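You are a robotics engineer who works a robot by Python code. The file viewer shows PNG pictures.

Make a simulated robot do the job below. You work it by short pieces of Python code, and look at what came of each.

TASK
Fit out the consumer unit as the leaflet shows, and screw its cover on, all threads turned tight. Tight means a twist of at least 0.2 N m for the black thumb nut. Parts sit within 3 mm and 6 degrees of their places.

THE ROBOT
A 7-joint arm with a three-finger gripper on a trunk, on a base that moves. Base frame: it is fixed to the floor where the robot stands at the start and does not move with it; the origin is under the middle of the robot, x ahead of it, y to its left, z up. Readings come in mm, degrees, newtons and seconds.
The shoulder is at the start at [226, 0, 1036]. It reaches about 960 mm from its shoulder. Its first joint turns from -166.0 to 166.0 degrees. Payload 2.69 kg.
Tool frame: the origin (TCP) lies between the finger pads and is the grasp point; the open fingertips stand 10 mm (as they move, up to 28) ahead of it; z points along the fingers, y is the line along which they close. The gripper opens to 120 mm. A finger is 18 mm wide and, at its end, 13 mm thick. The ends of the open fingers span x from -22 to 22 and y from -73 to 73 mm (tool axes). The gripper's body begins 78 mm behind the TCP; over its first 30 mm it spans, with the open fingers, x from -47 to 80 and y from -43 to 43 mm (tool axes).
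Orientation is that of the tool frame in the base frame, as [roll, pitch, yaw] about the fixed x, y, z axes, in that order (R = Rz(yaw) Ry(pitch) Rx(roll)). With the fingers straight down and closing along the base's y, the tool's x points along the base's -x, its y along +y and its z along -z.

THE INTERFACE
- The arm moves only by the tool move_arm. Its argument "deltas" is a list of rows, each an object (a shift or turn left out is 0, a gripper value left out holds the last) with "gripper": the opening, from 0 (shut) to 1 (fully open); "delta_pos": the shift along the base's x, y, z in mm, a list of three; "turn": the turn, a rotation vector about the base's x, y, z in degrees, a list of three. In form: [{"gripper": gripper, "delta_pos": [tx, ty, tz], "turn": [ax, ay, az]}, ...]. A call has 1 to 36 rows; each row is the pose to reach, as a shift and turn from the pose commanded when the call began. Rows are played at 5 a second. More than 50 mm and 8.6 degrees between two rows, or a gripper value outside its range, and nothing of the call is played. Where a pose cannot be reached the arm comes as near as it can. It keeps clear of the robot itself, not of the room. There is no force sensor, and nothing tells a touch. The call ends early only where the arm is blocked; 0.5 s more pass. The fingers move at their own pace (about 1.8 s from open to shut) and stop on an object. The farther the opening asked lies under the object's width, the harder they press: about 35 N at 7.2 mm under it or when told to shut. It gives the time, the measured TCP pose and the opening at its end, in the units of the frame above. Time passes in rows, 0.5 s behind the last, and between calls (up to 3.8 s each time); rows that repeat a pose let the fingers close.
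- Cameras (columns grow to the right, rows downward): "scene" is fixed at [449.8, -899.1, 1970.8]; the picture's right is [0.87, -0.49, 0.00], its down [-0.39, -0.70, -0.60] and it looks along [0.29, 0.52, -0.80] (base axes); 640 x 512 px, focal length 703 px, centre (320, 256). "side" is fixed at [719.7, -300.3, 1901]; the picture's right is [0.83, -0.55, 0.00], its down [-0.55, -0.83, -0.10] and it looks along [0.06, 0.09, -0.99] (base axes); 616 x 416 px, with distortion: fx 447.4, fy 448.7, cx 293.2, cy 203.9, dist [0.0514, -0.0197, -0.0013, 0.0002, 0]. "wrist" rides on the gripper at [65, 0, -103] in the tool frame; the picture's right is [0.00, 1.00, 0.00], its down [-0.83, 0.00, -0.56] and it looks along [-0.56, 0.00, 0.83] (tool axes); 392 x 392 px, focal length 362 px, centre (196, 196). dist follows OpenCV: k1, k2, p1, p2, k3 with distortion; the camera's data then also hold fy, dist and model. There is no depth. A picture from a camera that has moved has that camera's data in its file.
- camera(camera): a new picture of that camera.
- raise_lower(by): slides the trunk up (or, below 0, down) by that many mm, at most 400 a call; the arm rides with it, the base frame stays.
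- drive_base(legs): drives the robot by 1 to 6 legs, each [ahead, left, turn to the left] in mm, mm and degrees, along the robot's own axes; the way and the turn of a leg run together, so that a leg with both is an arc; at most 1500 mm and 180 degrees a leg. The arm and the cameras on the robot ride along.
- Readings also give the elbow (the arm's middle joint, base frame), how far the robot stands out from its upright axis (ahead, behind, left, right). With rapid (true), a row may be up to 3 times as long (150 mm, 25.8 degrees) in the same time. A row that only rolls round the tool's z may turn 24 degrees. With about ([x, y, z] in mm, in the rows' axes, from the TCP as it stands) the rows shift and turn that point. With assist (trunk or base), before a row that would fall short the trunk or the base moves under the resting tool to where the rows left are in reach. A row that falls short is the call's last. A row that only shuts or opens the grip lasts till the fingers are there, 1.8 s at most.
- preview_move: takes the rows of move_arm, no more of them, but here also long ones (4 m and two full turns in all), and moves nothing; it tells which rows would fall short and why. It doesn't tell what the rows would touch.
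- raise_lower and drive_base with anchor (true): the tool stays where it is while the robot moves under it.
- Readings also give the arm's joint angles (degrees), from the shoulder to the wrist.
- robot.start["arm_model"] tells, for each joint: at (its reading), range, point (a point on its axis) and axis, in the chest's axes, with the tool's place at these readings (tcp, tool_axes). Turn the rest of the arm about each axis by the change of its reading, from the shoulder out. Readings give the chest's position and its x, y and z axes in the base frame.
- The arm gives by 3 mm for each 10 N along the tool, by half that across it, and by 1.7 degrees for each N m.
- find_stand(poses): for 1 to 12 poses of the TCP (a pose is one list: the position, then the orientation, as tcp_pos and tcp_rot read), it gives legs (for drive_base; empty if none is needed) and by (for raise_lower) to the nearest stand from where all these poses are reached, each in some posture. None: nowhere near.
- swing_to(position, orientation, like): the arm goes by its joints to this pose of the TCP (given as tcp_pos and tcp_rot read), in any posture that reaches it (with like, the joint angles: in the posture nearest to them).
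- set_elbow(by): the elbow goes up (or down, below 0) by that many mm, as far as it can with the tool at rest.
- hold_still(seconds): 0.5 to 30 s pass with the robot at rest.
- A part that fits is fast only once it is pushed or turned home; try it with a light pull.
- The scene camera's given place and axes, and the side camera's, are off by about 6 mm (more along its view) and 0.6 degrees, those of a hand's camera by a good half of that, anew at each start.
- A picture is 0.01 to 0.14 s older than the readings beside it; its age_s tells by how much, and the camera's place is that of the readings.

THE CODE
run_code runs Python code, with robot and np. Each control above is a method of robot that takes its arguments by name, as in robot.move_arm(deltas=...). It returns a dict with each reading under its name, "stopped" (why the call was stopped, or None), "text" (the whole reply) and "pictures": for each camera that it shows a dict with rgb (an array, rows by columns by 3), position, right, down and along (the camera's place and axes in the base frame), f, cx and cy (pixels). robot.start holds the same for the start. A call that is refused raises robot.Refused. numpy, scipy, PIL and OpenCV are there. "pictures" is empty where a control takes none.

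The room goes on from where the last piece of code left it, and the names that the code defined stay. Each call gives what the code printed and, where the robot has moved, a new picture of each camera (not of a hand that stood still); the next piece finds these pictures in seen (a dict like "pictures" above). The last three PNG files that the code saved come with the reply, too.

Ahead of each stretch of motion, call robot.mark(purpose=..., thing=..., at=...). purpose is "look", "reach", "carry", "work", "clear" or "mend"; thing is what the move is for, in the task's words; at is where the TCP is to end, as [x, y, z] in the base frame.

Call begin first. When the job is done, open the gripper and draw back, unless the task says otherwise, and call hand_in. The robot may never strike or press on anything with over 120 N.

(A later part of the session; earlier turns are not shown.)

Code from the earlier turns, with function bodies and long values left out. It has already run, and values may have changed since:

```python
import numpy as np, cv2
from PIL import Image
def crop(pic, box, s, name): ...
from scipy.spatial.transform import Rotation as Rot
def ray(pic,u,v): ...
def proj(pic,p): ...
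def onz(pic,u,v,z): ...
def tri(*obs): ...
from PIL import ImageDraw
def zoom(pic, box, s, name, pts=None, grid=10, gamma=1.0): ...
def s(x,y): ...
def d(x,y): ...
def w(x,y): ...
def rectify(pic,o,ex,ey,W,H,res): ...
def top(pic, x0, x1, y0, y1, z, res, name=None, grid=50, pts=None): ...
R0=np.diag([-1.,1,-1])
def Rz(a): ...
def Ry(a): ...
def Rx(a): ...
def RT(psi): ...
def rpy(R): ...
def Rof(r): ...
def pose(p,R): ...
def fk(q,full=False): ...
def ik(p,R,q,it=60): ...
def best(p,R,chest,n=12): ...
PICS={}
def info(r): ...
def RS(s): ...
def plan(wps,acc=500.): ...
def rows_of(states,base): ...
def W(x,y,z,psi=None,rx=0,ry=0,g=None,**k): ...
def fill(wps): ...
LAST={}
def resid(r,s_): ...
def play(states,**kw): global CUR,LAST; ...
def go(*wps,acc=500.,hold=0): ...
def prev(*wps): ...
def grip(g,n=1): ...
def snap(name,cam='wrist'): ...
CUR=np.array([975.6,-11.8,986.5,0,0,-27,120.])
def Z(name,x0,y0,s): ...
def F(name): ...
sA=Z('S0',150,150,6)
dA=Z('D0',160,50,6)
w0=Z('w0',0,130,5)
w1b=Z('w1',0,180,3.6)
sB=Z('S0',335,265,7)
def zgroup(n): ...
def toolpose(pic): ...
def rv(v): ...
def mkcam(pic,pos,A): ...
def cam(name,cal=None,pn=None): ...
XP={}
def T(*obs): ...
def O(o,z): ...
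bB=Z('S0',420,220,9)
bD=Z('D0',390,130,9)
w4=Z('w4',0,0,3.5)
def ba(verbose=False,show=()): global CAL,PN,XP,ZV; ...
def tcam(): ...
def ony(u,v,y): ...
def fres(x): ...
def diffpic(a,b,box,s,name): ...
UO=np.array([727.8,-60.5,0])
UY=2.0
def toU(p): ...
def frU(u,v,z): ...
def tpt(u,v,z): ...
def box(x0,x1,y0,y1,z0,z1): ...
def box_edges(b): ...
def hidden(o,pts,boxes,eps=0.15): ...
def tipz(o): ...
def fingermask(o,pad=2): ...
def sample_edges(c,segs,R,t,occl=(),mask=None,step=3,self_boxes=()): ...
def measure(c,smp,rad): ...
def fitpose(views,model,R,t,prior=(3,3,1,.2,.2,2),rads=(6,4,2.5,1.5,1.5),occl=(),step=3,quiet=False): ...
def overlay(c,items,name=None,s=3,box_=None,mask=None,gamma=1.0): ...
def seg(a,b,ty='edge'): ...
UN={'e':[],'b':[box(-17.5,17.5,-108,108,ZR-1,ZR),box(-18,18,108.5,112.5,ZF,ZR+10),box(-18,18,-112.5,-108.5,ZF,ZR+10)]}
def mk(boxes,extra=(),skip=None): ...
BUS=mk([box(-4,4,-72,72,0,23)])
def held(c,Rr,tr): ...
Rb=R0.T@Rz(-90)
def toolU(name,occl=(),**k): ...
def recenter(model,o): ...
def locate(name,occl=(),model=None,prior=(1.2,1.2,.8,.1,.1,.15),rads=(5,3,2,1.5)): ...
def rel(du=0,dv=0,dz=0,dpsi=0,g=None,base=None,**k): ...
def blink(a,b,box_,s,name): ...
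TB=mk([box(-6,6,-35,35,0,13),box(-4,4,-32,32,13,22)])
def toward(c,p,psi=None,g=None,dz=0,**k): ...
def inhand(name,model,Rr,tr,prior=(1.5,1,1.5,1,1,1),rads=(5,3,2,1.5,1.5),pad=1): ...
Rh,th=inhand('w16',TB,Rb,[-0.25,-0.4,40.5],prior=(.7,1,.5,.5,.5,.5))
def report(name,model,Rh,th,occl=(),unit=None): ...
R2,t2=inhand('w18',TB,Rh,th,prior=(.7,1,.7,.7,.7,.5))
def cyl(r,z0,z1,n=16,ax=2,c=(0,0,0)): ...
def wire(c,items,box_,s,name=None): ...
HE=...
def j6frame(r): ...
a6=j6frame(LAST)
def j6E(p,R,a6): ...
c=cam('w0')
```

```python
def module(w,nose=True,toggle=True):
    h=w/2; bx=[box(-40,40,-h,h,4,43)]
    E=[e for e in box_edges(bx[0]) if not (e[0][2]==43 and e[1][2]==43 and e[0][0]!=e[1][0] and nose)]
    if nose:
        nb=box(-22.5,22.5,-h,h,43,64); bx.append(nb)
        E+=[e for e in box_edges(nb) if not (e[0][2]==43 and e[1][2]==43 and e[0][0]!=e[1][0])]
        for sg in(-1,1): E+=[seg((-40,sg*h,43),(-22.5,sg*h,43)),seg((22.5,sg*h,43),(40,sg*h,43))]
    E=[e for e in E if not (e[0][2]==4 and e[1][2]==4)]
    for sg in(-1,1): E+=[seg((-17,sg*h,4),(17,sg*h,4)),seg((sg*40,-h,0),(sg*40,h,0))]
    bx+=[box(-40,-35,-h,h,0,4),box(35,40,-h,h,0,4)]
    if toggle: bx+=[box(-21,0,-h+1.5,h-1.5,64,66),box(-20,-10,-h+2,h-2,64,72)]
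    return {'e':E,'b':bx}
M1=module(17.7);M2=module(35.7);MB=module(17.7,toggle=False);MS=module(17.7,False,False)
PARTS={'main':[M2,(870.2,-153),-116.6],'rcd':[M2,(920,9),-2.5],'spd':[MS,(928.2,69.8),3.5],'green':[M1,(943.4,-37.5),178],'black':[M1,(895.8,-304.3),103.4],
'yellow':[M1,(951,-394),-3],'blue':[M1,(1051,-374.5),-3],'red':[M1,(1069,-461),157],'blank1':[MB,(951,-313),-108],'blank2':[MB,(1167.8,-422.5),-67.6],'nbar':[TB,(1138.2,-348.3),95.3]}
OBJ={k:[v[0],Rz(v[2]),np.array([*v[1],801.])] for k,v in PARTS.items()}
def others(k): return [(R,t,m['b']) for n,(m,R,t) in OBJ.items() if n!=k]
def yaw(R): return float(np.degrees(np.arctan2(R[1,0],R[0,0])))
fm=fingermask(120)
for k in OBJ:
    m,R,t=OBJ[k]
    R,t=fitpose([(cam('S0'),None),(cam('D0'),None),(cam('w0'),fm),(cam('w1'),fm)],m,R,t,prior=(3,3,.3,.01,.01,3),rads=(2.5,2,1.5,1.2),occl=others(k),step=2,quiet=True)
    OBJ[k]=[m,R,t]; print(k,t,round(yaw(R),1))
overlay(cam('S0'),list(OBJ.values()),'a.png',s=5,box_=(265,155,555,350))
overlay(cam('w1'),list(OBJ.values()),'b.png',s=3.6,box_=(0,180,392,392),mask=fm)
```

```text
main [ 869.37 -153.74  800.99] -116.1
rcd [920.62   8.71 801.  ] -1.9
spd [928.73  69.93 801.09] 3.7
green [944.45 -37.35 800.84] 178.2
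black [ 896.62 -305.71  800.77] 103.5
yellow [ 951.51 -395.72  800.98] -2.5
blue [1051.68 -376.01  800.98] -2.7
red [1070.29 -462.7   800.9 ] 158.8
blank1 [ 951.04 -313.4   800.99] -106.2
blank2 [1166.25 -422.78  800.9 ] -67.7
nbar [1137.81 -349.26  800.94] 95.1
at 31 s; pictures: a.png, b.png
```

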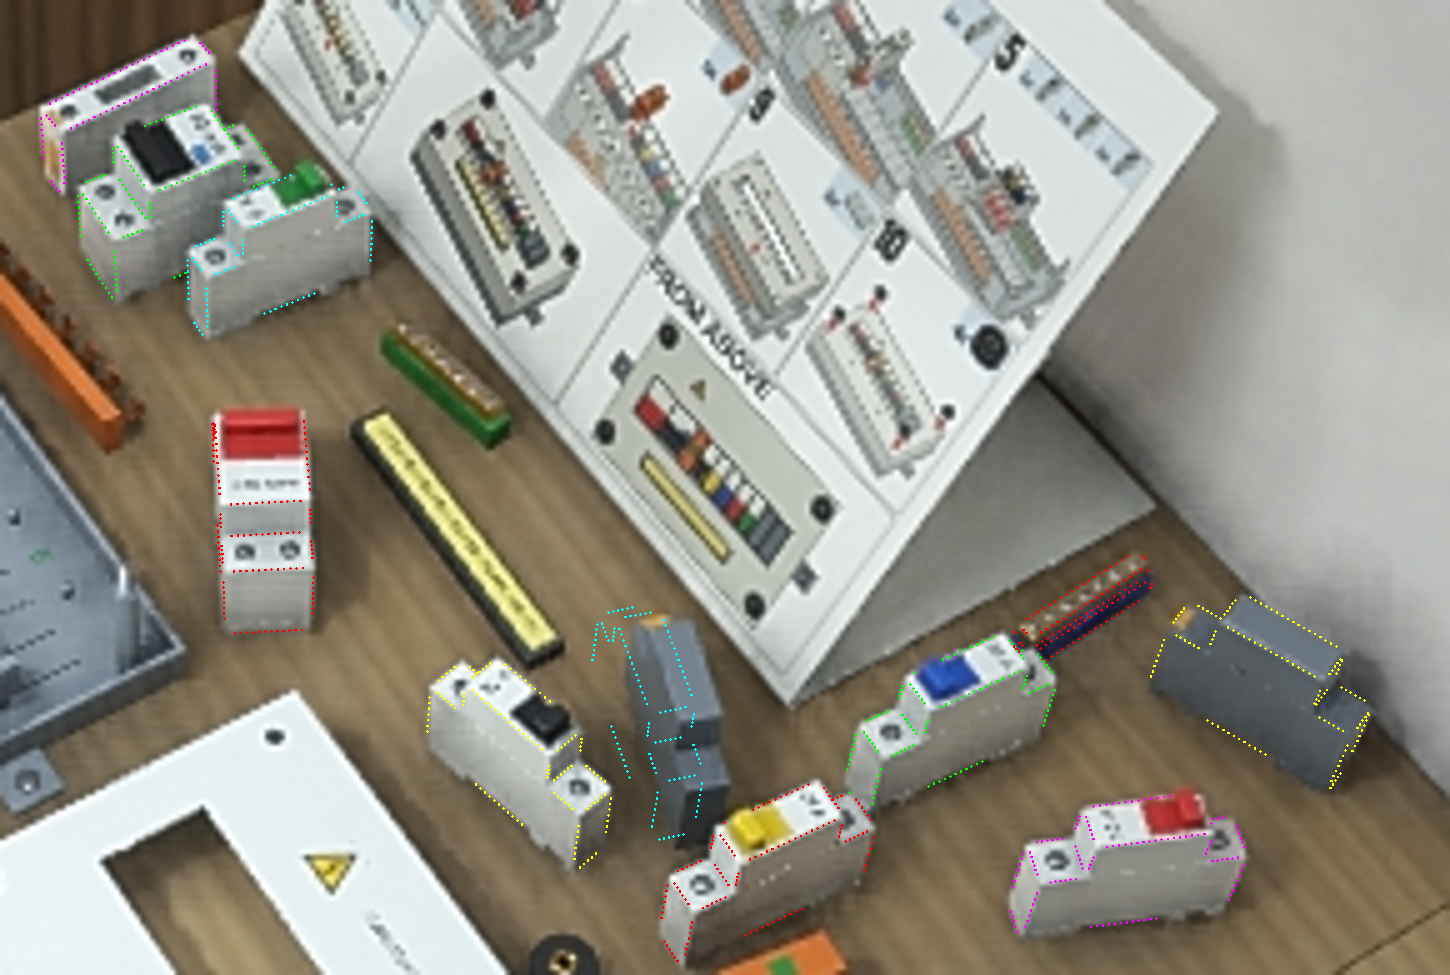

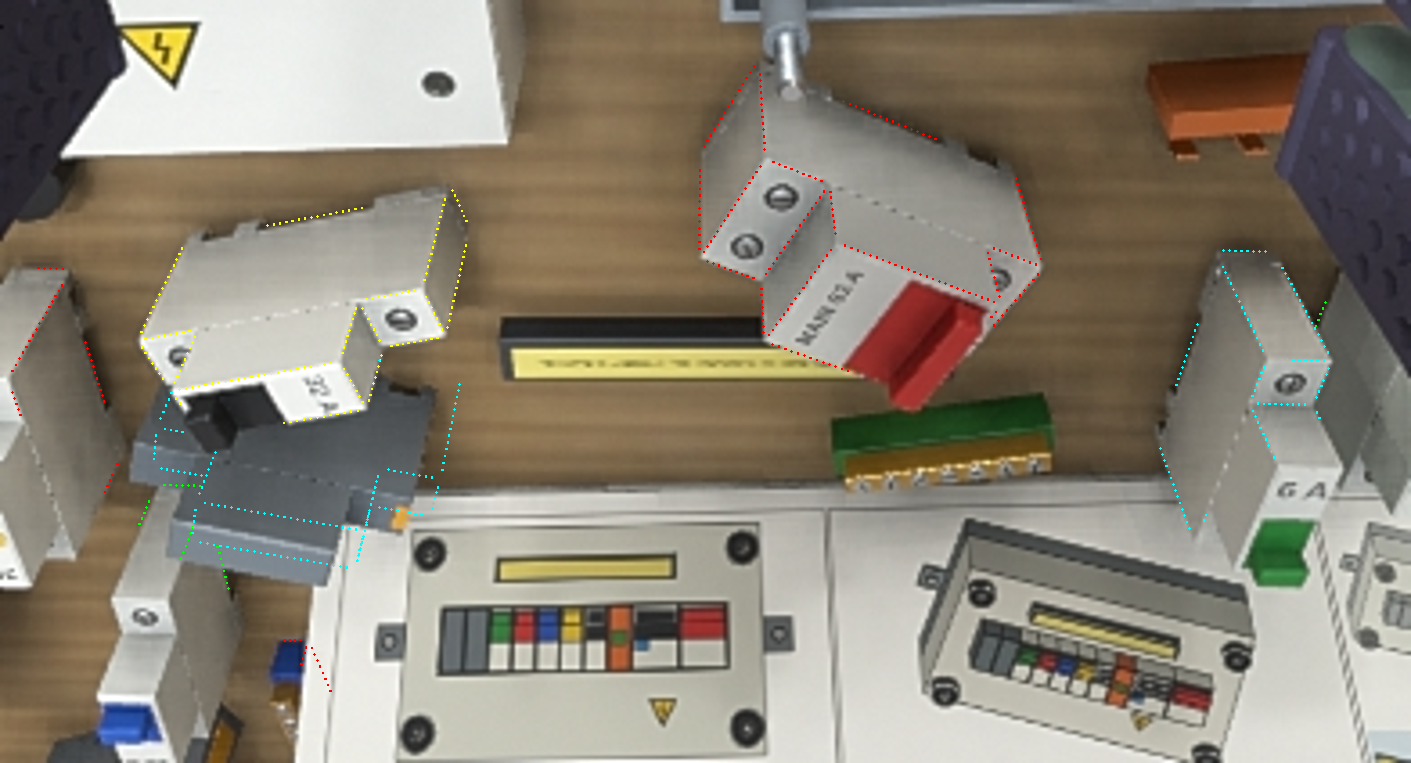

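```python
m,R,t=OBJ['blank1']
R,t=fitpose([(cam('S0'),None),(cam('D0'),None),(cam('w1'),fm)],m,Rz(-108),[961,-322,801],prior=(3,3,.3,.01,.01,3),rads=(3,2.5,2,1.5,1.2),occl=others('blank1'),step=2)
OBJ['blank1']=[m,R,t]; print(t,yaw(R))
# fixed obstacles
eL=XP['leafBL']-XP['leafBR']; eL[2]=0; eL/=np.linalg.norm(eL); eU=XP['leafTR']-XP['leafBR']; hL=np.linalg.norm(eU); eU-=eL*(eU@eL); eU/=np.linalg.norm(eU)
FIX={'leaflet':(np.stack([eU,eL,np.cross(eU,eL)],1),XP['leafBR'],[box(0,hL,0,421,-2,2)]),
     'wall':(Rz(2),np.array([1210,-320,0.]),[box(0,50,-800,800,0,2500)]),
     'table':(np.eye(3),np.zeros(3),[box(620,1210,-900,105,700,801)]),
     'unit':(Rz(UY),UO,[box(-79.5,79.5,-134.7,134.7,801,804.5),box(-17.5,17.5,-108,108,804,820.3),box(-20,20,108.5,112.5,804,832),box(-20,20,-112.5,-108.5,804,832),
        box(77,79.5,-134.7,134.7,801,819.7),box(-79.5,-77,-134.7,134.7,801,819.7),box(-79.5,79.5,132,134.7,801,819.7),box(-79.5,79.5,-134.7,-132,801,819.7)]
        +[box(a*61.8-5,a*61.8+5,b*121-5,b*121+5,804,875) for a in(-1,1) for b in(-1,1)]),
     'lamp':(np.eye(3),np.zeros(3),[box(940,1110,-1000,-550,801,830),box(980,1100,-720,-590,801,930)])}
OBJ['bus']=[BUS,Rz(UY),frU(-47.6,0,805)]; OBJ['ebar']=[TB,Rz(UY),frU(58,-55,804.6)]
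OBJ['cover']=[mk([box(-80,80,-135,135,0,41)]),Rz(2),np.array([759,-379.3,801.])]
OBJ['strip']=[mk([box(-9,9,-68,68,0,8)]),Rz(0),np.array([940,-186,801.])]
OBJ['cart']=[mk([box(-22.5,22.5,-8.8,8.8,0,30)]),Rz(-2),np.array([931,-432,801.])]
def surf(b,d=4):
    g=[np.linspace(min(b[:,i]),max(b[:,i]),max(2,int(abs(b[1,i]-b[0,i])/d)+1)) for i in range(3)]
    Pn=np.stack(np.meshgrid(*g,indexing='ij'),-1).reshape(-1,3)
    on=np.zeros(len(Pn),bool)
    for i in range(3): on|=(Pn[:,i]==g[i][0])|(Pn[:,i]==g[i][-1])
    return Pn[on]
_a=np.linspace(0,2*np.pi,24,endpoint=False)
_sp=Rot.random(300,random_state=1).apply([0,0,1.])
HB=np.r_[surf(box(-27,27,-40,40,-132,-78),5),surf(box(-47,-27,-15,15,-140,-90),6),surf(box(52,82,-14,14,-128,-92),6),
   np.concatenate([np.c_[33*np.cos(_a),33*np.sin(_a),np.full(24,z)] for z in range(-200,-130,8)]),_sp*50+[0,0,-235]]
def handpts(o):
    t=tipz(o); Q=[HB]
    for sg,xw in((-1,9),(1,22)):
        Q+=[surf(box(-xw,xw,sg*o/2,sg*(o/2+13),t-50,t),3),surf(box(-xw-2,xw+2,sg*(o/2+1),sg*(o/2+22),t-70,t-50),5),surf(box(-xw-2,xw+2,sg*min(o/2,15),sg*max(o/2+18,36),-78,t-70),6)]
    return np.concatenate(Q)
def sdist(Pw,R,t,boxes):
    L=(Pw-t)@R; best=1e9
    for b in boxes:
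        q=np.maximum(b[0]-L,L-b[1]); d_=np.linalg.norm(np.maximum(q,0),axis=1)+np.minimum(q.max(1),0); best=min(best,d_.min())
    return best
def check(*wps,skip=(),heldp=None,o=None,thr=12):
    st=plan(fill(list(wps))); st=np.r_[[CUR],st]; st=np.r_[st,(st[1:]+st[:-1])/2]; res={}
    for s_ in st:
        Q=handpts(s_[6] if o is None else o)
        if heldp is not None: Q=np.r_[Q,np.concatenate([surf(b,5) for b in heldp[0]['b']])@heldp[1].T+heldp[2]]
        Pw=Q@RS(s_).T+s_[:3]
        for n,(R,t,bx) in list(FIX.items())+[(n,(R,t,m['b'])) for n,(m,R,t) in OBJ.items()]:
            if n in skip or (n in OBJ and np.linalg.norm((t-s_[:3])[:2])>260): continue
            d_=sdist(Pw,R,t,bx)
            if d_<res.get(n,(1e9,))[0]: res[n]=(round(float(d_),1),s_[:3].round(0).tolist())
    print('clearance',{k:v for k,v in res.items() if v[0]<thr})
def ang(R,psi0):
    rx,ry,ps=Rot.from_matrix(R@R0.T).as_euler('XYZ',degrees=True); return psi0+((ps-psi0+180)%360-180),rx,ry
Rgr=Rz(5.1)@Rx(10)@R0; A=ang(Rgr,5); print(A)
# tip edge of the low finger at the ledge: local (y=-4,z=13.6)
Pn=OBJ['nbar'][2]+Rz(5.1)@np.array([0,-1.5,14.3]) - Rgr[:,2]*25.6
print(Pn)
pre=Pn-Rgr[:,2]*45+[-8,-3,0]
wps=[rel(0,0,75,g=12,b=30),W(1000,-385,935,30,3,0,20,b=50),W(*pre,*A),W(*Pn,*A)]
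check(*wps,skip=('ebar',))
prev(*wps[:3])
```

```text
fit dx [-2.15 -0.27 -0.04  0.   -0.   -0.39] sd [0.18 0.11 0.15 0.01 0.01 0.31] n 281 inl 272 med 0.16
[ 958.85 -322.27  800.96] -108.38536133436762
(np.float64(5.022918941993936), np.float64(9.961205118564006), np.float64(0.8844718400902927))
[1138.34 -355.18  840.45]
clearance {'table': (9.1, [1138.0, -355.0, 840.0]), 'unit': (6.6, [789.0, -112.0, 849.0]), 'blue': (9.9, [1070.0, -375.0, 908.0]), 'nbar': (3.1, [1138.0, -355.0, 840.0]), 'blank2': (7.6, [1137.0, -357.0, 847.0])}
15 rows; would fall short: row 15 (row 15: the arm is stretched; short by 3.0 mm and 1.0 degrees; the last pose is in reach with the trunk moved by 50.0 mm; with assist the robot looks for a place from which the rows are in reach)
at 31 s; pictures: scene, wrist, side
```

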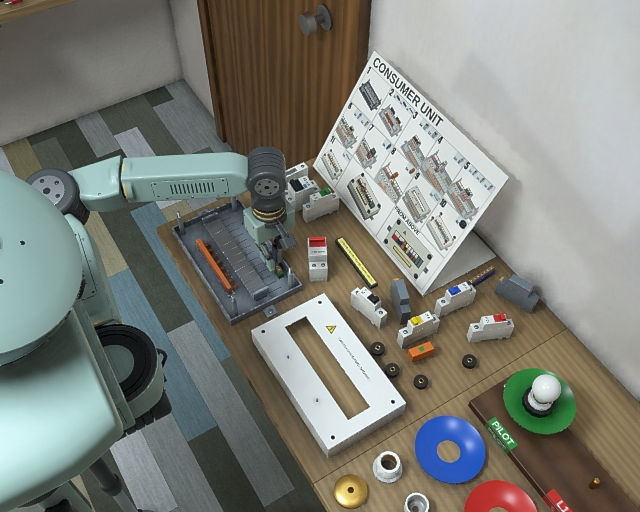

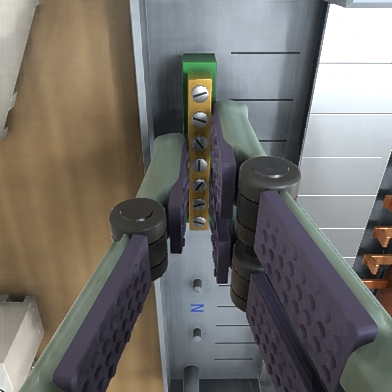

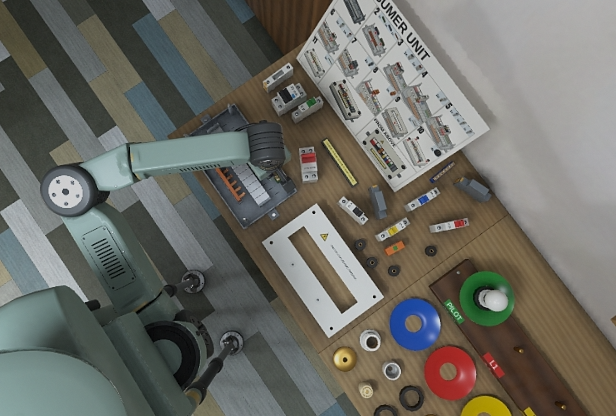

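```python
for th_ in (5,6,7,8):
    Rgr=Rz(5.1)@Rx(th_)@R0; A=ang(Rgr,5)
    Pn=OBJ['nbar'][2]+Rz(5.1)@np.array([0,-1.0,14.3]) - Rgr[:,2]*25.6
    pre=Pn-Rgr[:,2]*40+[-6,-8,0]
    wps=[rel(0,0,75,g=12,b=30),W(1000,-390,940,30,3,0,20,b=50),W(pre[0]-20,pre[1]-5,925,*A,b=20),W(*pre,*A),W(*Pn,*A)]
    print(th_,pre,Pn); check(*wps,skip=('ebar','unit','table','nbar'),thr=20)
```

```text
5 [1132.41 -363.95  880.59] [1138.1  -352.48  840.75]
clearance {'leaflet': (2.9, [1138.0, -352.0, 841.0]), 'blank2': (6.6, [1133.0, -362.0, 875.0])}
6 [1132.51 -365.09  880.48] [1138.14 -352.92  840.7 ]
clearance {'leaflet': (5.4, [1138.0, -353.0, 841.0]), 'blank2': (5.9, [1133.0, -363.0, 875.0])}
7 [1132.61 -366.22  880.35] [1138.18 -353.37  840.65]
clearance {'leaflet': (7.7, [1138.0, -353.0, 841.0]), 'blank2': (5.3, [1133.0, -364.0, 875.0])}
8 [1132.72 -367.35  880.2 ] [1138.22 -353.81  840.59]
clearance {'leaflet': (10.2, [1138.0, -354.0, 841.0]), 'blank2': (4.7, [1133.0, -365.0, 875.0])}
at 31 s; pictures: none, as the robot has not moved
```

```python
robot.mark(purpose='clear',thing='green earth bar',at=[789,-112,900])
r=go(rel(-0.7,0,-2.5,g=12,v=12),hold=1)
Rgr=Rz(5.1)@Rx(7)@R0; A=ang(Rgr,5)
Pn=OBJ['nbar'][2]+Rz(5.1)@np.array([0,-1.0,14.3]) - Rgr[:,2]*25.6
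pre=Pn-Rgr[:,2]*42+[-12,-5,0]
robot.mark(purpose='reach',thing='blue neutral bar',at=list(Pn))
r=go(rel(0,0,85,b=35),W(1000,-385,935,15,5,0,20))
b0=np.array(r['robot x, y, heading']); c0=np.array(r['tcp_pos'])
r=robot.drive_base(legs=[[35,0,0]]); print(r['text']); LAST=r
b1_=np.array(r['robot x, y, heading']); print(b1_-b0,np.array(r['tcp_pos'])-c0)
```

```text
t 31.6 cmd [ 788.11 -112.49  846.2    91.8     0.      0.     12.  ] dp [-0.61 -0.81 -0.6 ] dr [-0.   0.1  0.2] open 12.4 q [-91.8, 103.6, 82.0, 116.6, 74.3, 91.0, 62.2]
t 34.6 cmd [1000. -385.  935.   15.    5.    0.   20.] dp [-0.6  0.4 -1.7] dr [-0.03  0.4   0.16] open 19.9 q [-33.5, 108.4, 83.7, 76.3, 76.7, 103.9, 120.3]
time: 35.7
tcp_pos: [1033.7, -384.6, 933.9]
tcp_rot: [175.2, 1.1, -164.8]
opening: 19.9
joint angles: [-33.7, 108.5, 83.7, 76.6, 76.7, 103.7, 120.1]
elbow: [760.5, -178.2, 1093.2]
trunk travel left (down, up): [-554.0, 59.0]
robot x, y, heading: [232.9, -338.6, 0.2]
stands out: [852.0, 306.0, 306.0, 306.0]
chest position: [360.7, -336.5, 977.3]
chest axes: [[1.0, 0.0001, -0.0004], [-0.0001, 1.0, 0.0], [0.0004, 0.0, 1.0]]
[34.  -1.9  0. ] [34.3  0.   0.6]
at 36 s; pictures: scene, wrist, side
```

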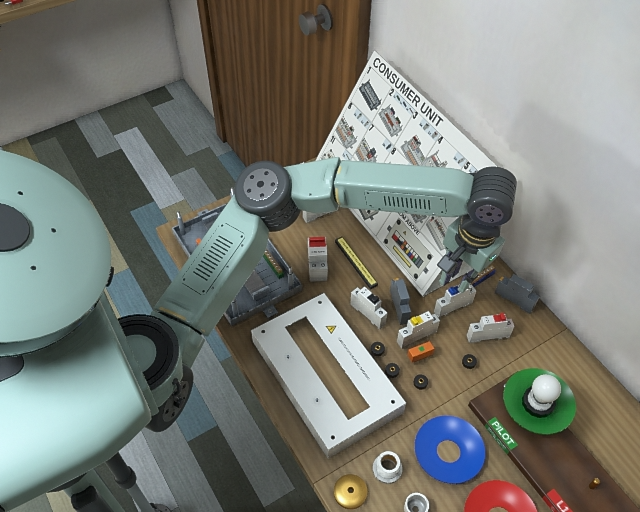

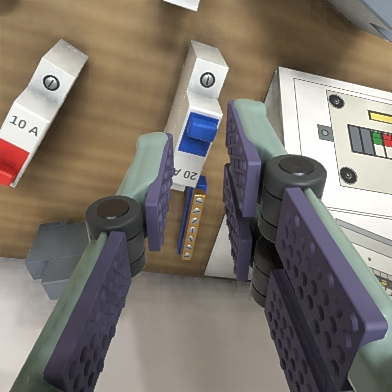

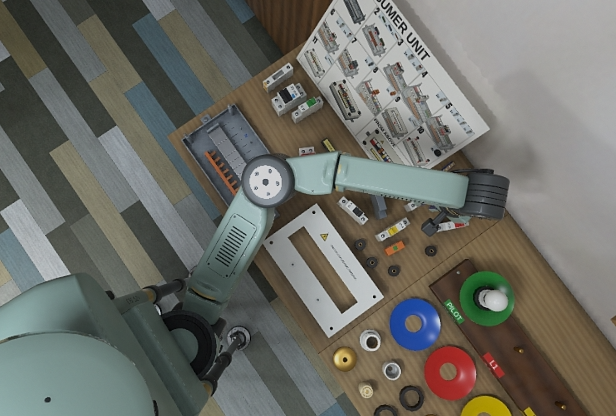

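```python
CUR[:3]+=[34.3,-0.6,0]
p=snap('w20'); c=cam('w20'); m=fingermask(20)
for k in ('blue','red','nbar','blank2'):
    mm,R,t=OBJ[k]; R,t=fitpose([(c,m)],mm,R,t,prior=(3,3,.3,.01,.01,2),rads=(4,3,2,1.5),occl=others(k)); print(k,t,yaw(R))
wps=[W(pre[0]-12,pre[1]-3,925,*A,b=20),W(*pre,*A,v=120)]
check(*wps,skip=('table',),thr=15); prev(*wps,W(*Pn,*A))
r=go(*wps)
p=snap('w21'); c=cam('w21')
mm,R,t=OBJ['nbar']; R,t=fitpose([(c,m)],mm,R,t,prior=(3,3,.7,.02,.02,2),occl=others('nbar')); print(t,yaw(R),c['p']); OBJ['nbar']=[mm,R,t]
overlay(c,[OBJ[k] for k in ('nbar','blue','blank2')],'a.png',mask=m)
```

```text
fit dx [ 0.48 -0.23 -0.13  0.   -0.    0.22] sd [0.1  0.09 0.24 0.01 0.01 0.16] n 139 inl 133 med 0.17
blue [1052.16 -376.24  800.86] -2.475223885649094
fit dx [ 0.48 -0.49  0.05 -0.   -0.   -0.1 ] sd [0.12 0.07 0.26 0.01 0.01 0.09] n 170 inl 144 med 0.21
red [1070.77 -463.19  800.95] 158.7113795939936
fit dx [ 0.37 -0.22 -0.02 -0.   -0.    0.63] sd [0.28 0.1  0.29 0.01 0.01 0.17] n 159 inl 146 med 0.19
nbar [1138.18 -349.48  800.92] 95.69323526625126
fit dx [ 0.82 -0.09  0.01  0.   -0.   -0.24] sd [0.98 0.34 0.3  0.01 0.01 1.67] n 23 inl 22 med 0.22
blank2 [1167.07 -422.87  800.91] -67.92925477963043
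clearance {'leaflet': (12.0, [1127.0, -363.0, 882.0]), 'blank2': (12.7, [1127.0, -363.0, 882.0])}
7 rows; every row is in reach
t 37.2 cmd [1126.64 -363.46  882.34    5.06    6.97    0.62   20.  ] dp [ 0.36  1.16 -2.74] dr [-0.03  0.3   0.2 ] open 19.9 q [-19.6, 103.1, 91.5, 47.4, 85.1, 101.8, 147.4]
fit dx [-0.18 -0.44 -0.77 -0.   -0.    0.59] sd [0.13 0.07 0.4  0.02 0.02 0.1 ] n 244 inl 204 med 0.22
[1137.63 -349.7   800.18] 95.65504743573278 [1127.15 -361.71  879.01]
at 37 s; pictures: scene, wrist, side, a.png
```

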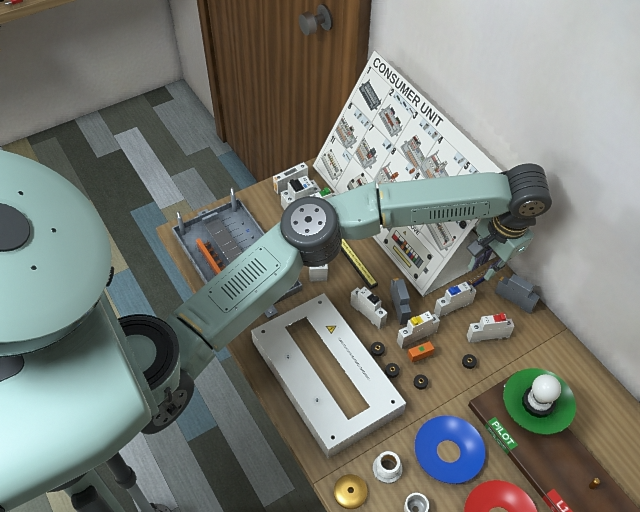

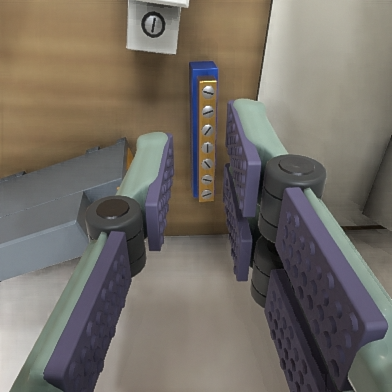

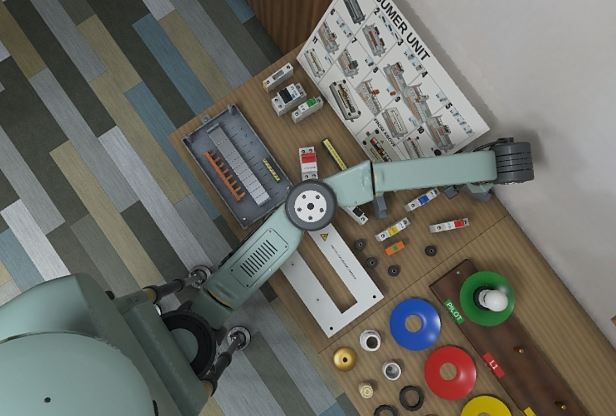

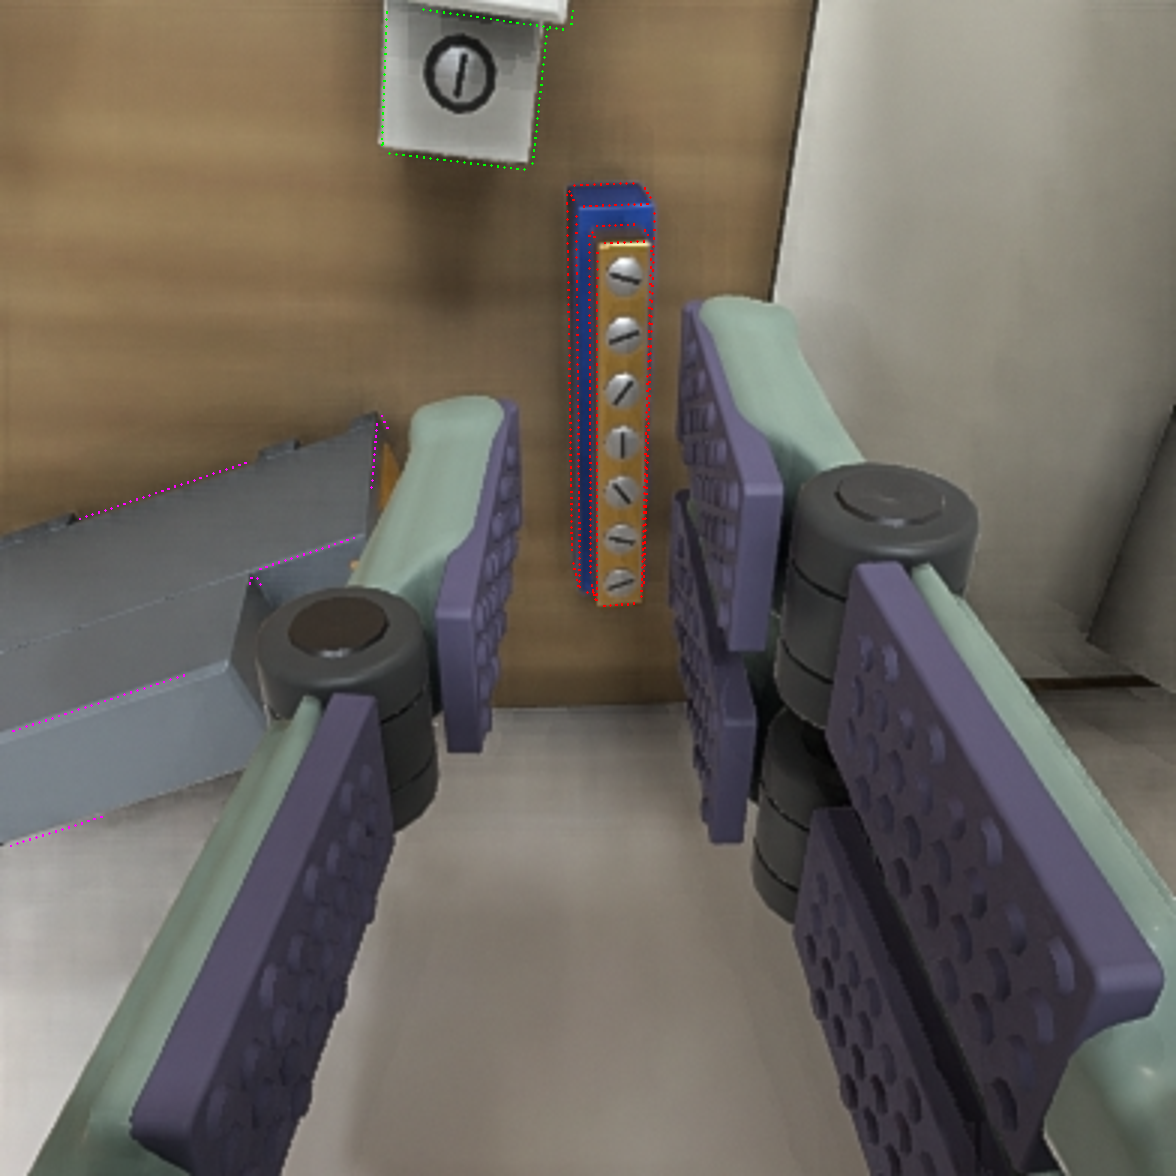

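```python
Rgr=Rz(5.65)@Rx(7)@R0
Pn=OBJ['nbar'][2]+Rz(5.65)@np.array([0,-0.8,15.0]) - Rgr[:,2]*25.6
w_=toward(c,Pn,5.65-0.05,v=50); up=toward(c,Pn-Rgr[:,2]*14,5.6,b=8,v=100)
r=go(up,w_)
p=snap('w22'); c=cam('w22'); m=fingermask(p['open'])
mm,R,t=OBJ['nbar']; R,t=fitpose([(c,m)],mm,R,t,prior=(2,2,.7,.05,.05,1))
tt=c['R'].T@(t-c['p']); print('bar in tool',tt,'brass mid',c['R'].T@(t+[0,0,17.5]-c['p']),rpy(c['R'].T@R))
bm=c['R'].T@(t+[0,0,17.5]-c['p'])
if abs(bm[0])<3 and abs(bm[1])<2.5 and 21.5<bm[2]<24.5:
    r=grip(0); p=snap('w23')
    blink('w22','w23',(110,0,290,280),4,'a.png')
```

```text
t 38.2 cmd [1137.51 -355.36  843.92    5.32    6.97    0.62   20.  ] dp [-0.41  1.56 -1.82] dr [-0.02  0.23 -0.06] open 19.9 q [-19.5, 100.1, 92.9, 46.0, 86.5, 98.8, 148.7]
fit dx [ 0.47  0.34 -0.96  0.    0.01  0.18] sd [0.11 0.06 0.37 0.05 0.05 0.06] n 331 inl 266 med 0.21
bar in tool [-1.31 -1.89 42.76] brass mid [-1.24  0.23 25.39] [179.84  -6.98  89.57]
at 38 s; pictures: scene, wrist, side
```

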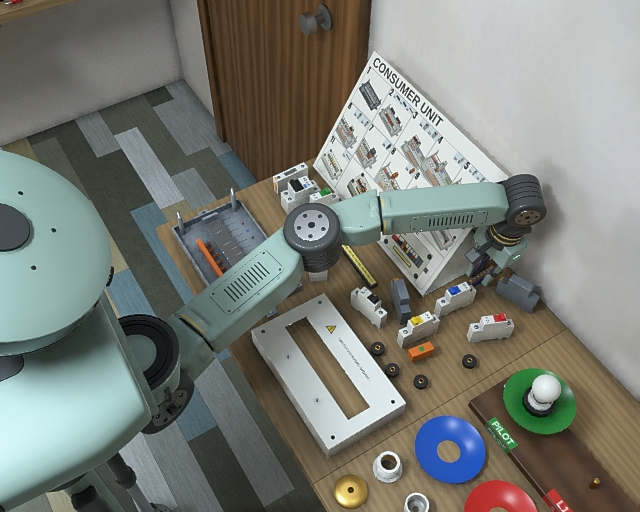

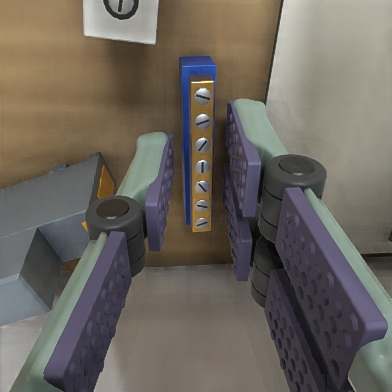

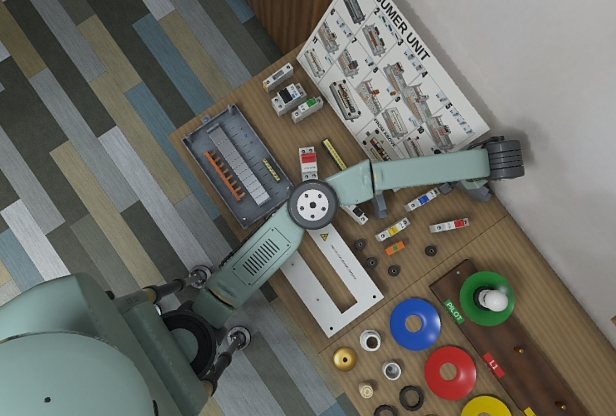

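```python
s_=CUR.copy(); s_[:3]+=[0.5,0,-1.8]; s2=s_.copy(); s2[6]=0
r=play([s_,s2])
p=snap('w23')
Rn=R0.T@Rz(90)
Rh,th=inhand('w23',TB,Rb,[-0.8,-0.5,40.8],prior=(1.5,1.5,1.5,5,1,1))
print(rpy(Rh),rpy(Rb))
c=tcam(); c['rgb']=p['rgb']
overlay(c,[(TB,Rh,th)],'a.png',s=4,box_=(120,0,280,280),mask=fingermask(p['open'],0))
```

```text
t 39.3 cmd [1138.01 -355.36  842.12    5.32    6.97    0.62    0.  ] dp [-1.01  1.26 -0.32] dr [-0.23  0.31  0.44] open 7.8 q [-19.5, 100.1, 92.9, 46.1, 86.5, 98.7, 148.2]
fit dx [-0.04 -0.25 -0.59  1.1  -0.14  0.03] sd [0.15 0.15 0.31 0.39 0.25 0.18] n 114 inl 113 med 0.15
in hand [-0.84 -0.75 40.21] [ 1.1  -0.14  0.03]
[-179.86    1.1   -89.97] [180.   0. -90.]
at 39 s; pictures: scene, wrist, side, a.png
```

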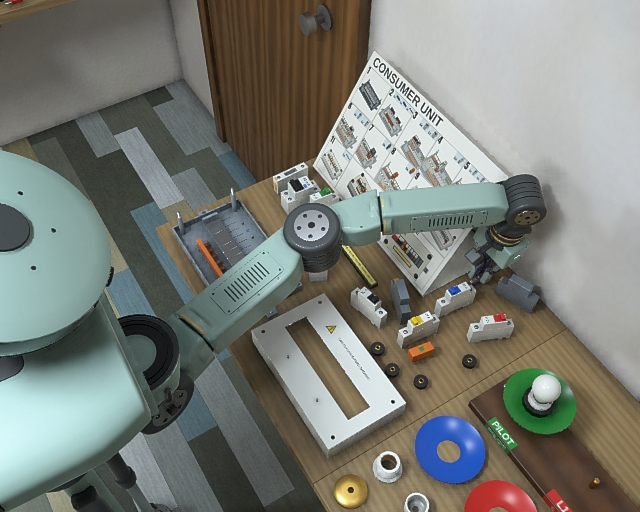

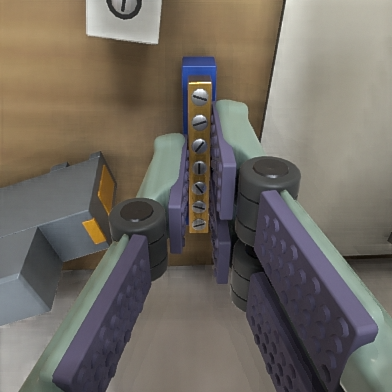

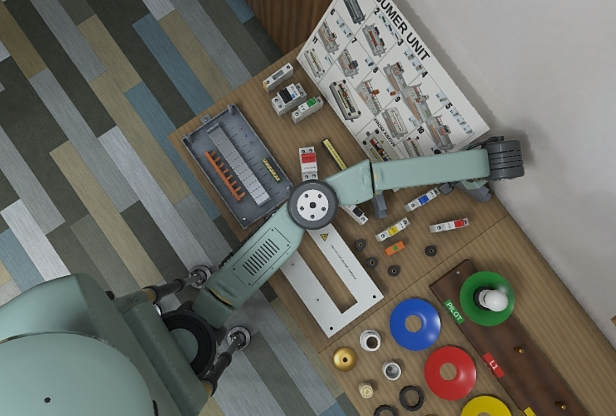

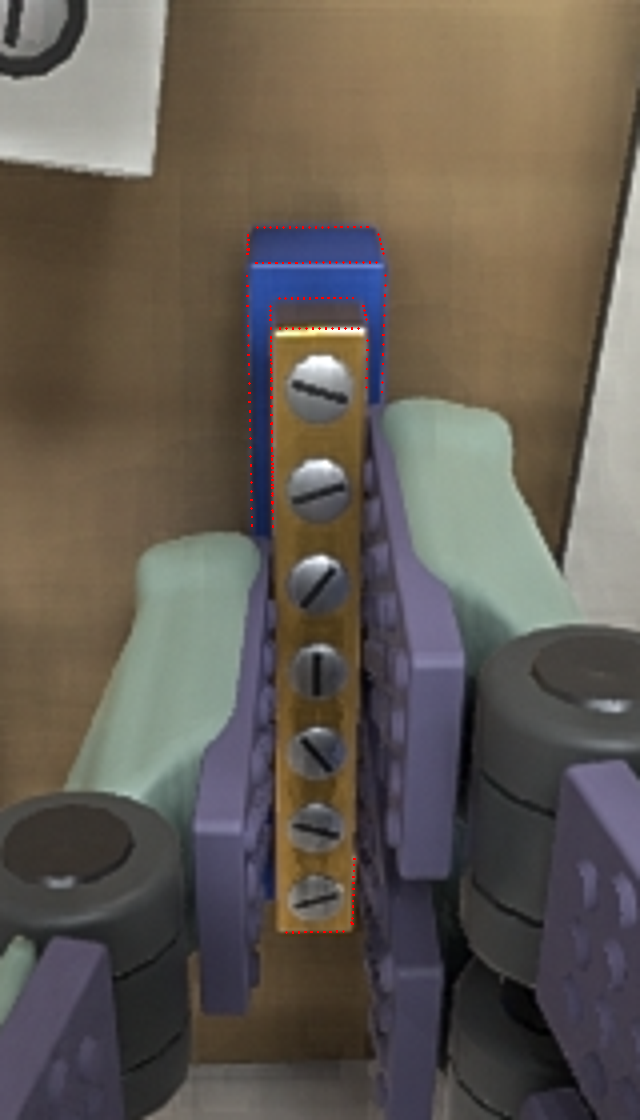

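```python
tgt=frU(58-0.6,55-0.8,855.5)-[0,0,0.3]
wps=[W(CUR[0]-3,CUR[1]-8,885,*A,v=120,b=20),W(1115,-375,932,*A,b=25),W(1010,-360,940,25,3,0,b=60),W(tgt[0],tgt[1],935,91.8,0,0,b=35),W(*tgt,v=120)]
check(*wps,skip=('table','nbar'),heldp=(TB,Rh,th),o=8,thr=15); prev(*wps)
robot.mark(purpose='carry',thing='blue neutral bar',at=list(frU(58,55,845)))
r=go(*wps)
p=snap('w24'); c=cam('w24')
Rh,th=inhand('w24',TB,Rh,th,prior=(1,1,.7,1,1,1))
UOCC=lambda ks:[(OBJ[k][1],OBJ[k][2],OBJ[k][0]['b']) for k in ks]
q,e=report('w24',TB,Rh,th,UOCC(['bus','ebar']))
overlay(c,[(UN,Rz(UY),UO),(TB,*held(c,Rh,th))],'a.png',mask=fingermask(8))
```

```text
clearance {'leaflet': (9.6, [1138.0, -355.0, 842.0]), 'unit': (10.2, [783.0, -4.0, 855.0]), 'blue': (7.4, [1133.0, -364.0, 885.0]), 'blank2': (13.1, [1135.0, -361.0, 872.0])}
18 rows; every row is in reach
t 43.4 cmd [783.27  -4.33 855.2   91.8    0.     0.     0.  ] dp [-0.07  2.43  0.3 ] dr [-0.4  -0.11  0.2 ] open 7.8 q [-101.3, 99.1, 79.7, 108.3, 77.7, 96.6, 79.5]
fit dx [-0.08 -0.15  0.15 -0.16  0.15  0.41] sd [0.14 0.1  0.29 0.23 0.24 0.18] n 140 inl 123 med 0.14
in hand [-0.91 -0.9  40.36] [-0.16  0.15  0.41]
fit dx [ 0.75  0.15  0.92  0.   -0.   -0.01] sd [0.11 0.11 0.16 0.1  0.1  0.1 ] n 101 inl 95 med 0.09
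tool in unit [ 56.18  56.88 855.01] psi,ry,rx [90.13  0.35 -0.06] | reading [ 56.94  57.01 855.93]
PART in unit [ 57.12  57.55 814.65] yaw,ry,rx [-0.3  -1.   -0.37]
at 43 s; pictures: scene, wrist, side, a.png
```

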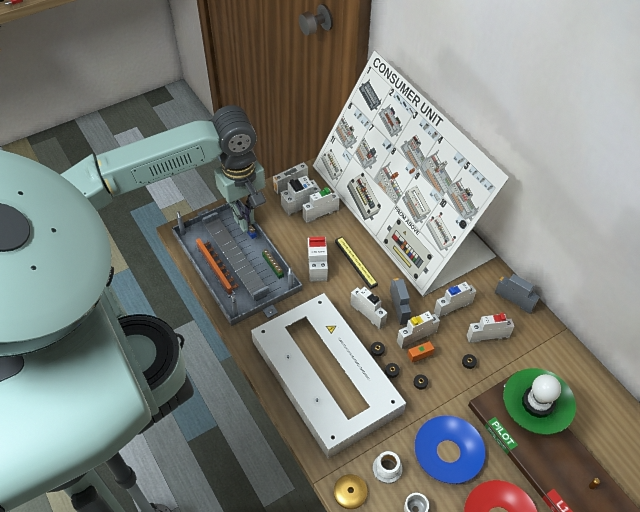

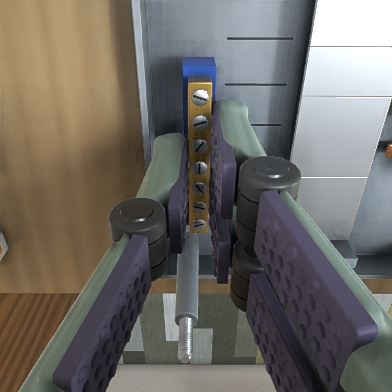

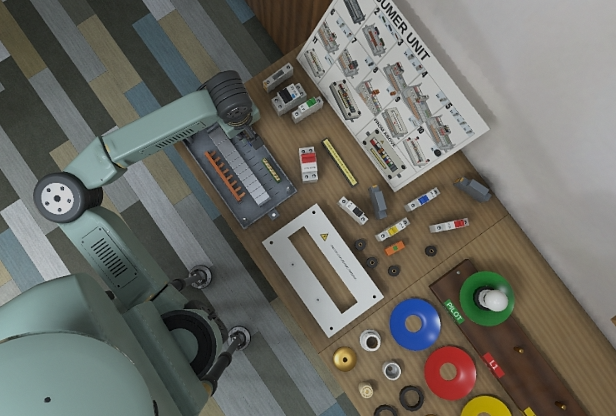

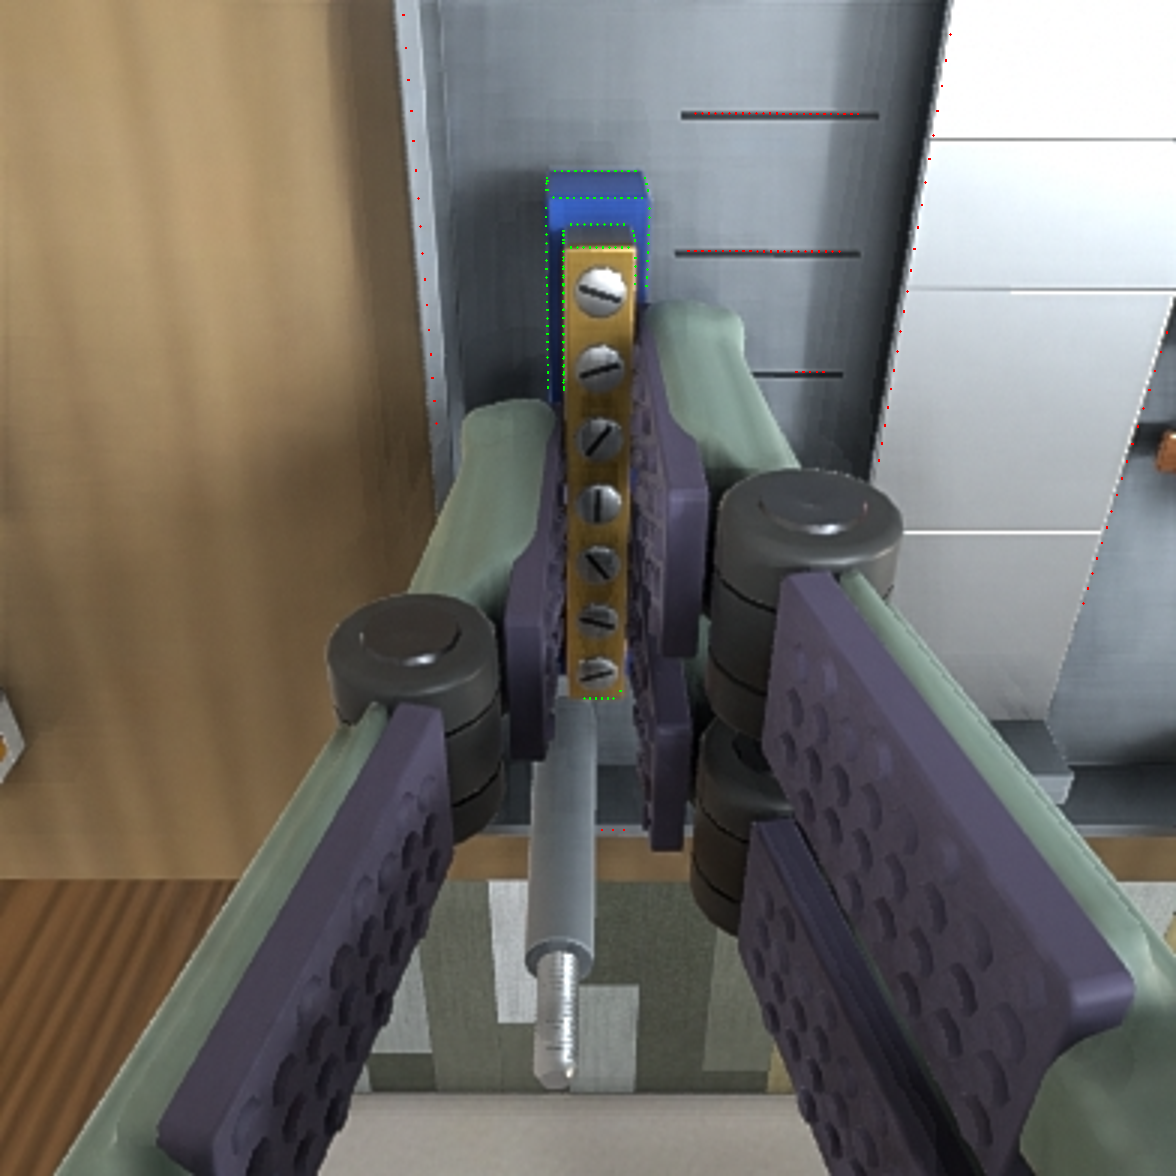

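```python
_n=[24]
def nsnap():
    _n[0]+=1; name='w%d'%_n[0]; snap(name); return name
oc=UOCC(['bus','ebar'])
r=go(rel(57.95-q[0],55-q[1],-3.5,-e[0],v=20))
n=nsnap(); q,e=report(n,TB,Rh,th,oc)
assert abs(q[0]-57.95)<1.2 and abs(q[1]-55)<1.2
robot.mark(purpose='work',thing='blue neutral bar',at=list(frU(58,55,845)))
dz=804.6-q[2]; zn=CUR[2]+dz
r=go(rel(57.95-q[0],55-q[1],-1.5,v=15,b=1),rel(57.95-q[0],55-q[1],dz-7,v=15))
n=nsnap(); R2,t2=inhand(n,TB,Rh,th,prior=(.7,1,.7,.7,.7,.5)); q,e=report(n,TB,R2,t2,oc)
if q[2]<805.5:
    r=go(rel(0,0,zn+3.5-CUR[2],v=30)); n=nsnap(); q,e=report(n,TB,R2,t2,oc)
```

```text
t 44.2 cmd [784.19  -6.85 851.7   92.1    0.     0.     0.  ] dp [-0.89  2.85 -1.  ] dr [-0.3  -0.01  0.5 ] open 7.8 q [-101.3, 98.9, 80.1, 108.9, 77.9, 96.3, 78.4]
fit dx [ 0.54  0.6  -0.24  0.01 -0.04 -0.06] sd [0.1  0.11 0.16 0.09 0.1  0.1 ] n 96 inl 92 med 0.14
tool in unit [ 56.3   53.65 850.78] psi,ry,rx [90.73  0.34 -0.02] | reading [ 56.86  54.23 850.54]
PART in unit [ 57.21  54.34 810.42] yaw,ry,rx [ 0.3  -0.96 -0.36]
t 45.4 cmd [784.92  -6.16 838.88  92.1    0.     0.     0.  ] dp [-0.52  1.16  6.32] dr [-0.2  -0.01  0.5 ] open 7.8 q [-101.1, 98.5, 80.8, 108.8, 78.7, 95.8, 78.5]
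fit dx [ 0.    0.02 -0.07  0.1  -0.11 -0.04] sd [0.13 0.13 0.28 0.35 0.23 0.16] n 118 inl 108 med 0.12
in hand [-0.91 -0.88 40.29] [ 0.1  -0.11 -0.04]
fit dx [ 0.72 -0.6   0.26 -0.02 -0.03 -0.02] sd [0.09 0.1  0.16 0.09 0.1  0.09] n 86 inl 81 med 0.13
tool in unit [ 57.28  54.43 844.64] psi,ry,rx [90.74  0.25  0.02] | reading [ 57.98  53.81 844.9 ]
PART in unit [ 58.13  55.17 804.35] yaw,ry,rx [ 0.35 -1.02 -0.16]
t 46.1 cmd [784.92  -6.16 849.38  92.1    0.     0.     0.  ] dp [-0.42  1.26 -4.18] dr [-0.3   0.09  0.5 ] open 7.8 q [-101.2, 98.6, 80.6, 108.9, 78.5, 95.9, 78.4]
fit dx [ 0.76 -0.55  0.2   0.   -0.02  0.01] sd [0.09 0.1  0.16 0.09 0.1  0.09] n 86 inl 83 med 0.13
tool in unit [ 57.34  54.47 844.67] psi,ry,rx [90.71  0.35  0.1 ] | reading [ 58.08  53.89 844.87]
PART in unit [ 58.14  55.15 804.38] yaw,ry,rx [ 0.31 -0.94 -0.26]
at 46 s; pictures: scene, wrist, side
```

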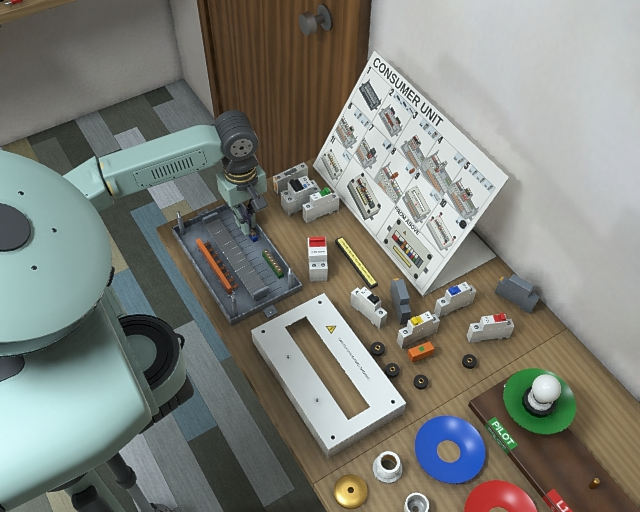

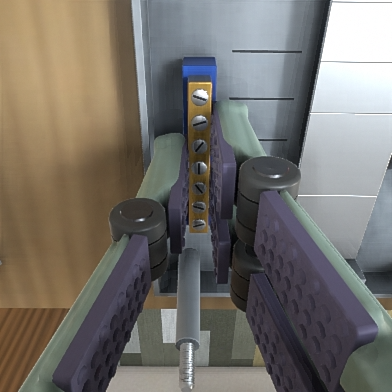

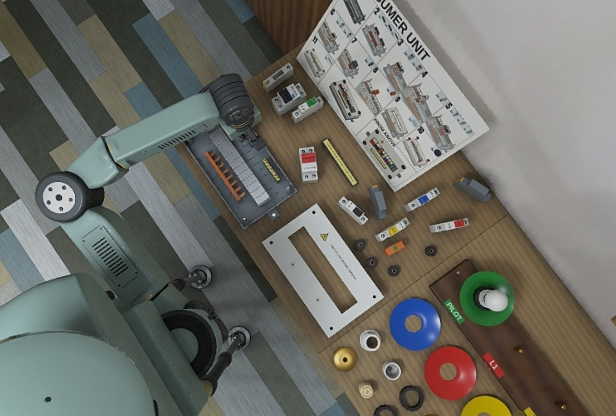

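```python
OBJ['nbar']=[TB,Rz(UY),frU(58,55,804.5)]
def RH(d): return R0.T@Rz(-d)
def toolfor(k,Rh,th,pose_=None):
    R,t=pose_ or OBJ[k][1:]; Rt_=R@Rh.T; return t-Rt_@np.array(th,float),Rt_
def WP(p,R,psi0,**k):
    a=ang(R,psi0); return W(p[0],p[1],p[2],a[0],a[1],a[2],**k)
def seek(k,name,prior=(3,3,.8,.03,.03,2),rads=(6,4,2.5,1.5,1.5),show=True):
    c=cam(name); m=fingermask(PICS[name]['open']); mm,R,t=OBJ[k]
    R,t=fitpose([(c,m)],mm,R,t,prior=prior,rads=rads,occl=others(k)); OBJ[k]=[mm,R,t]
    print(k,'at',t,'yaw %.1f'%yaw(R),'in tool',c['R'].T@(t-c['p']))
    if show: overlay(c,[OBJ[k]],'a.png',s=2.5,mask=m)
    return c
def aim(c,p,R,**k):
    """waypoint that takes the tool from its pose in picture c to pose (p,R)"""
    Rn=R@c['R'].T@RS(CUR); a=ang(Rn,CUR[3]); a0=ang(R,CUR[3])
    d_=np.array(p)-c['p']
    return W(*(CUR[:3]+d_),a[0],a0[1],a0[2],**k)
robot.mark(purpose='clear',thing='blue neutral bar',at=[785,-6,900])
r=go(rel(-0.7,0,-3,g=12,v=12),hold=1)
Rh_d=RH(180); th_d=np.array([0,0,74.3])
pg,Rg_=toolfor('main',Rh_d,th_d); print(pg,ang(Rg_,90))
pre=pg+[0,0,42]+Rg_[:,0]*8
wps=[rel(0,0,75,b=35),WP(pre+[-8,12,8],Rg_,90,g=54,b=20),WP(pre,Rg_,90)]
check(*wps,skip=('table','nbar'),thr=15)
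robot.mark(purpose='reach',thing='main switch',at=list(pg))
r=go(*wps); n=nsnap(); c=seek('main',n)
```

```text
t 46.8 cmd [784.22  -6.19 846.38  92.1    0.     0.    12.  ] dp [-1.22  1.89  1.12] dr [-0.3  -0.11  0.5 ] open 12.5 q [-101.4, 98.6, 80.6, 109.1, 78.5, 95.9, 78.4]
[ 869.37 -153.74  875.29] (np.float64(63.949644218767446), np.float64(-4.674931060878917e-05), np.float64(-0.00022725251462449533))
clearance {'unit': (0.6, [784.0, -6.0, 846.0])}
t 48.7 cmd [ 865.86 -160.93  917.29   63.95   -0.     -0.     54.  ] dp [-0.56 -3.57  1.01] dr [-0.05  0.13  0.15] open 53.4 q [-80.5, 105.9, 74.3, 109.1, 69.7, 99.1, 83.5]
fit dx [-0.68 -0.28 -0.45  0.    0.   -0.09] sd [0.06 0.07 0.2  0.03 0.03 0.12] n 215 inl 210 med 0.13
main at [ 868.69 -154.03  800.54] yaw -116.1 in tool [-10.72   0.82 117.22]
at 49 s; pictures: scene, wrist, side, a.png
```

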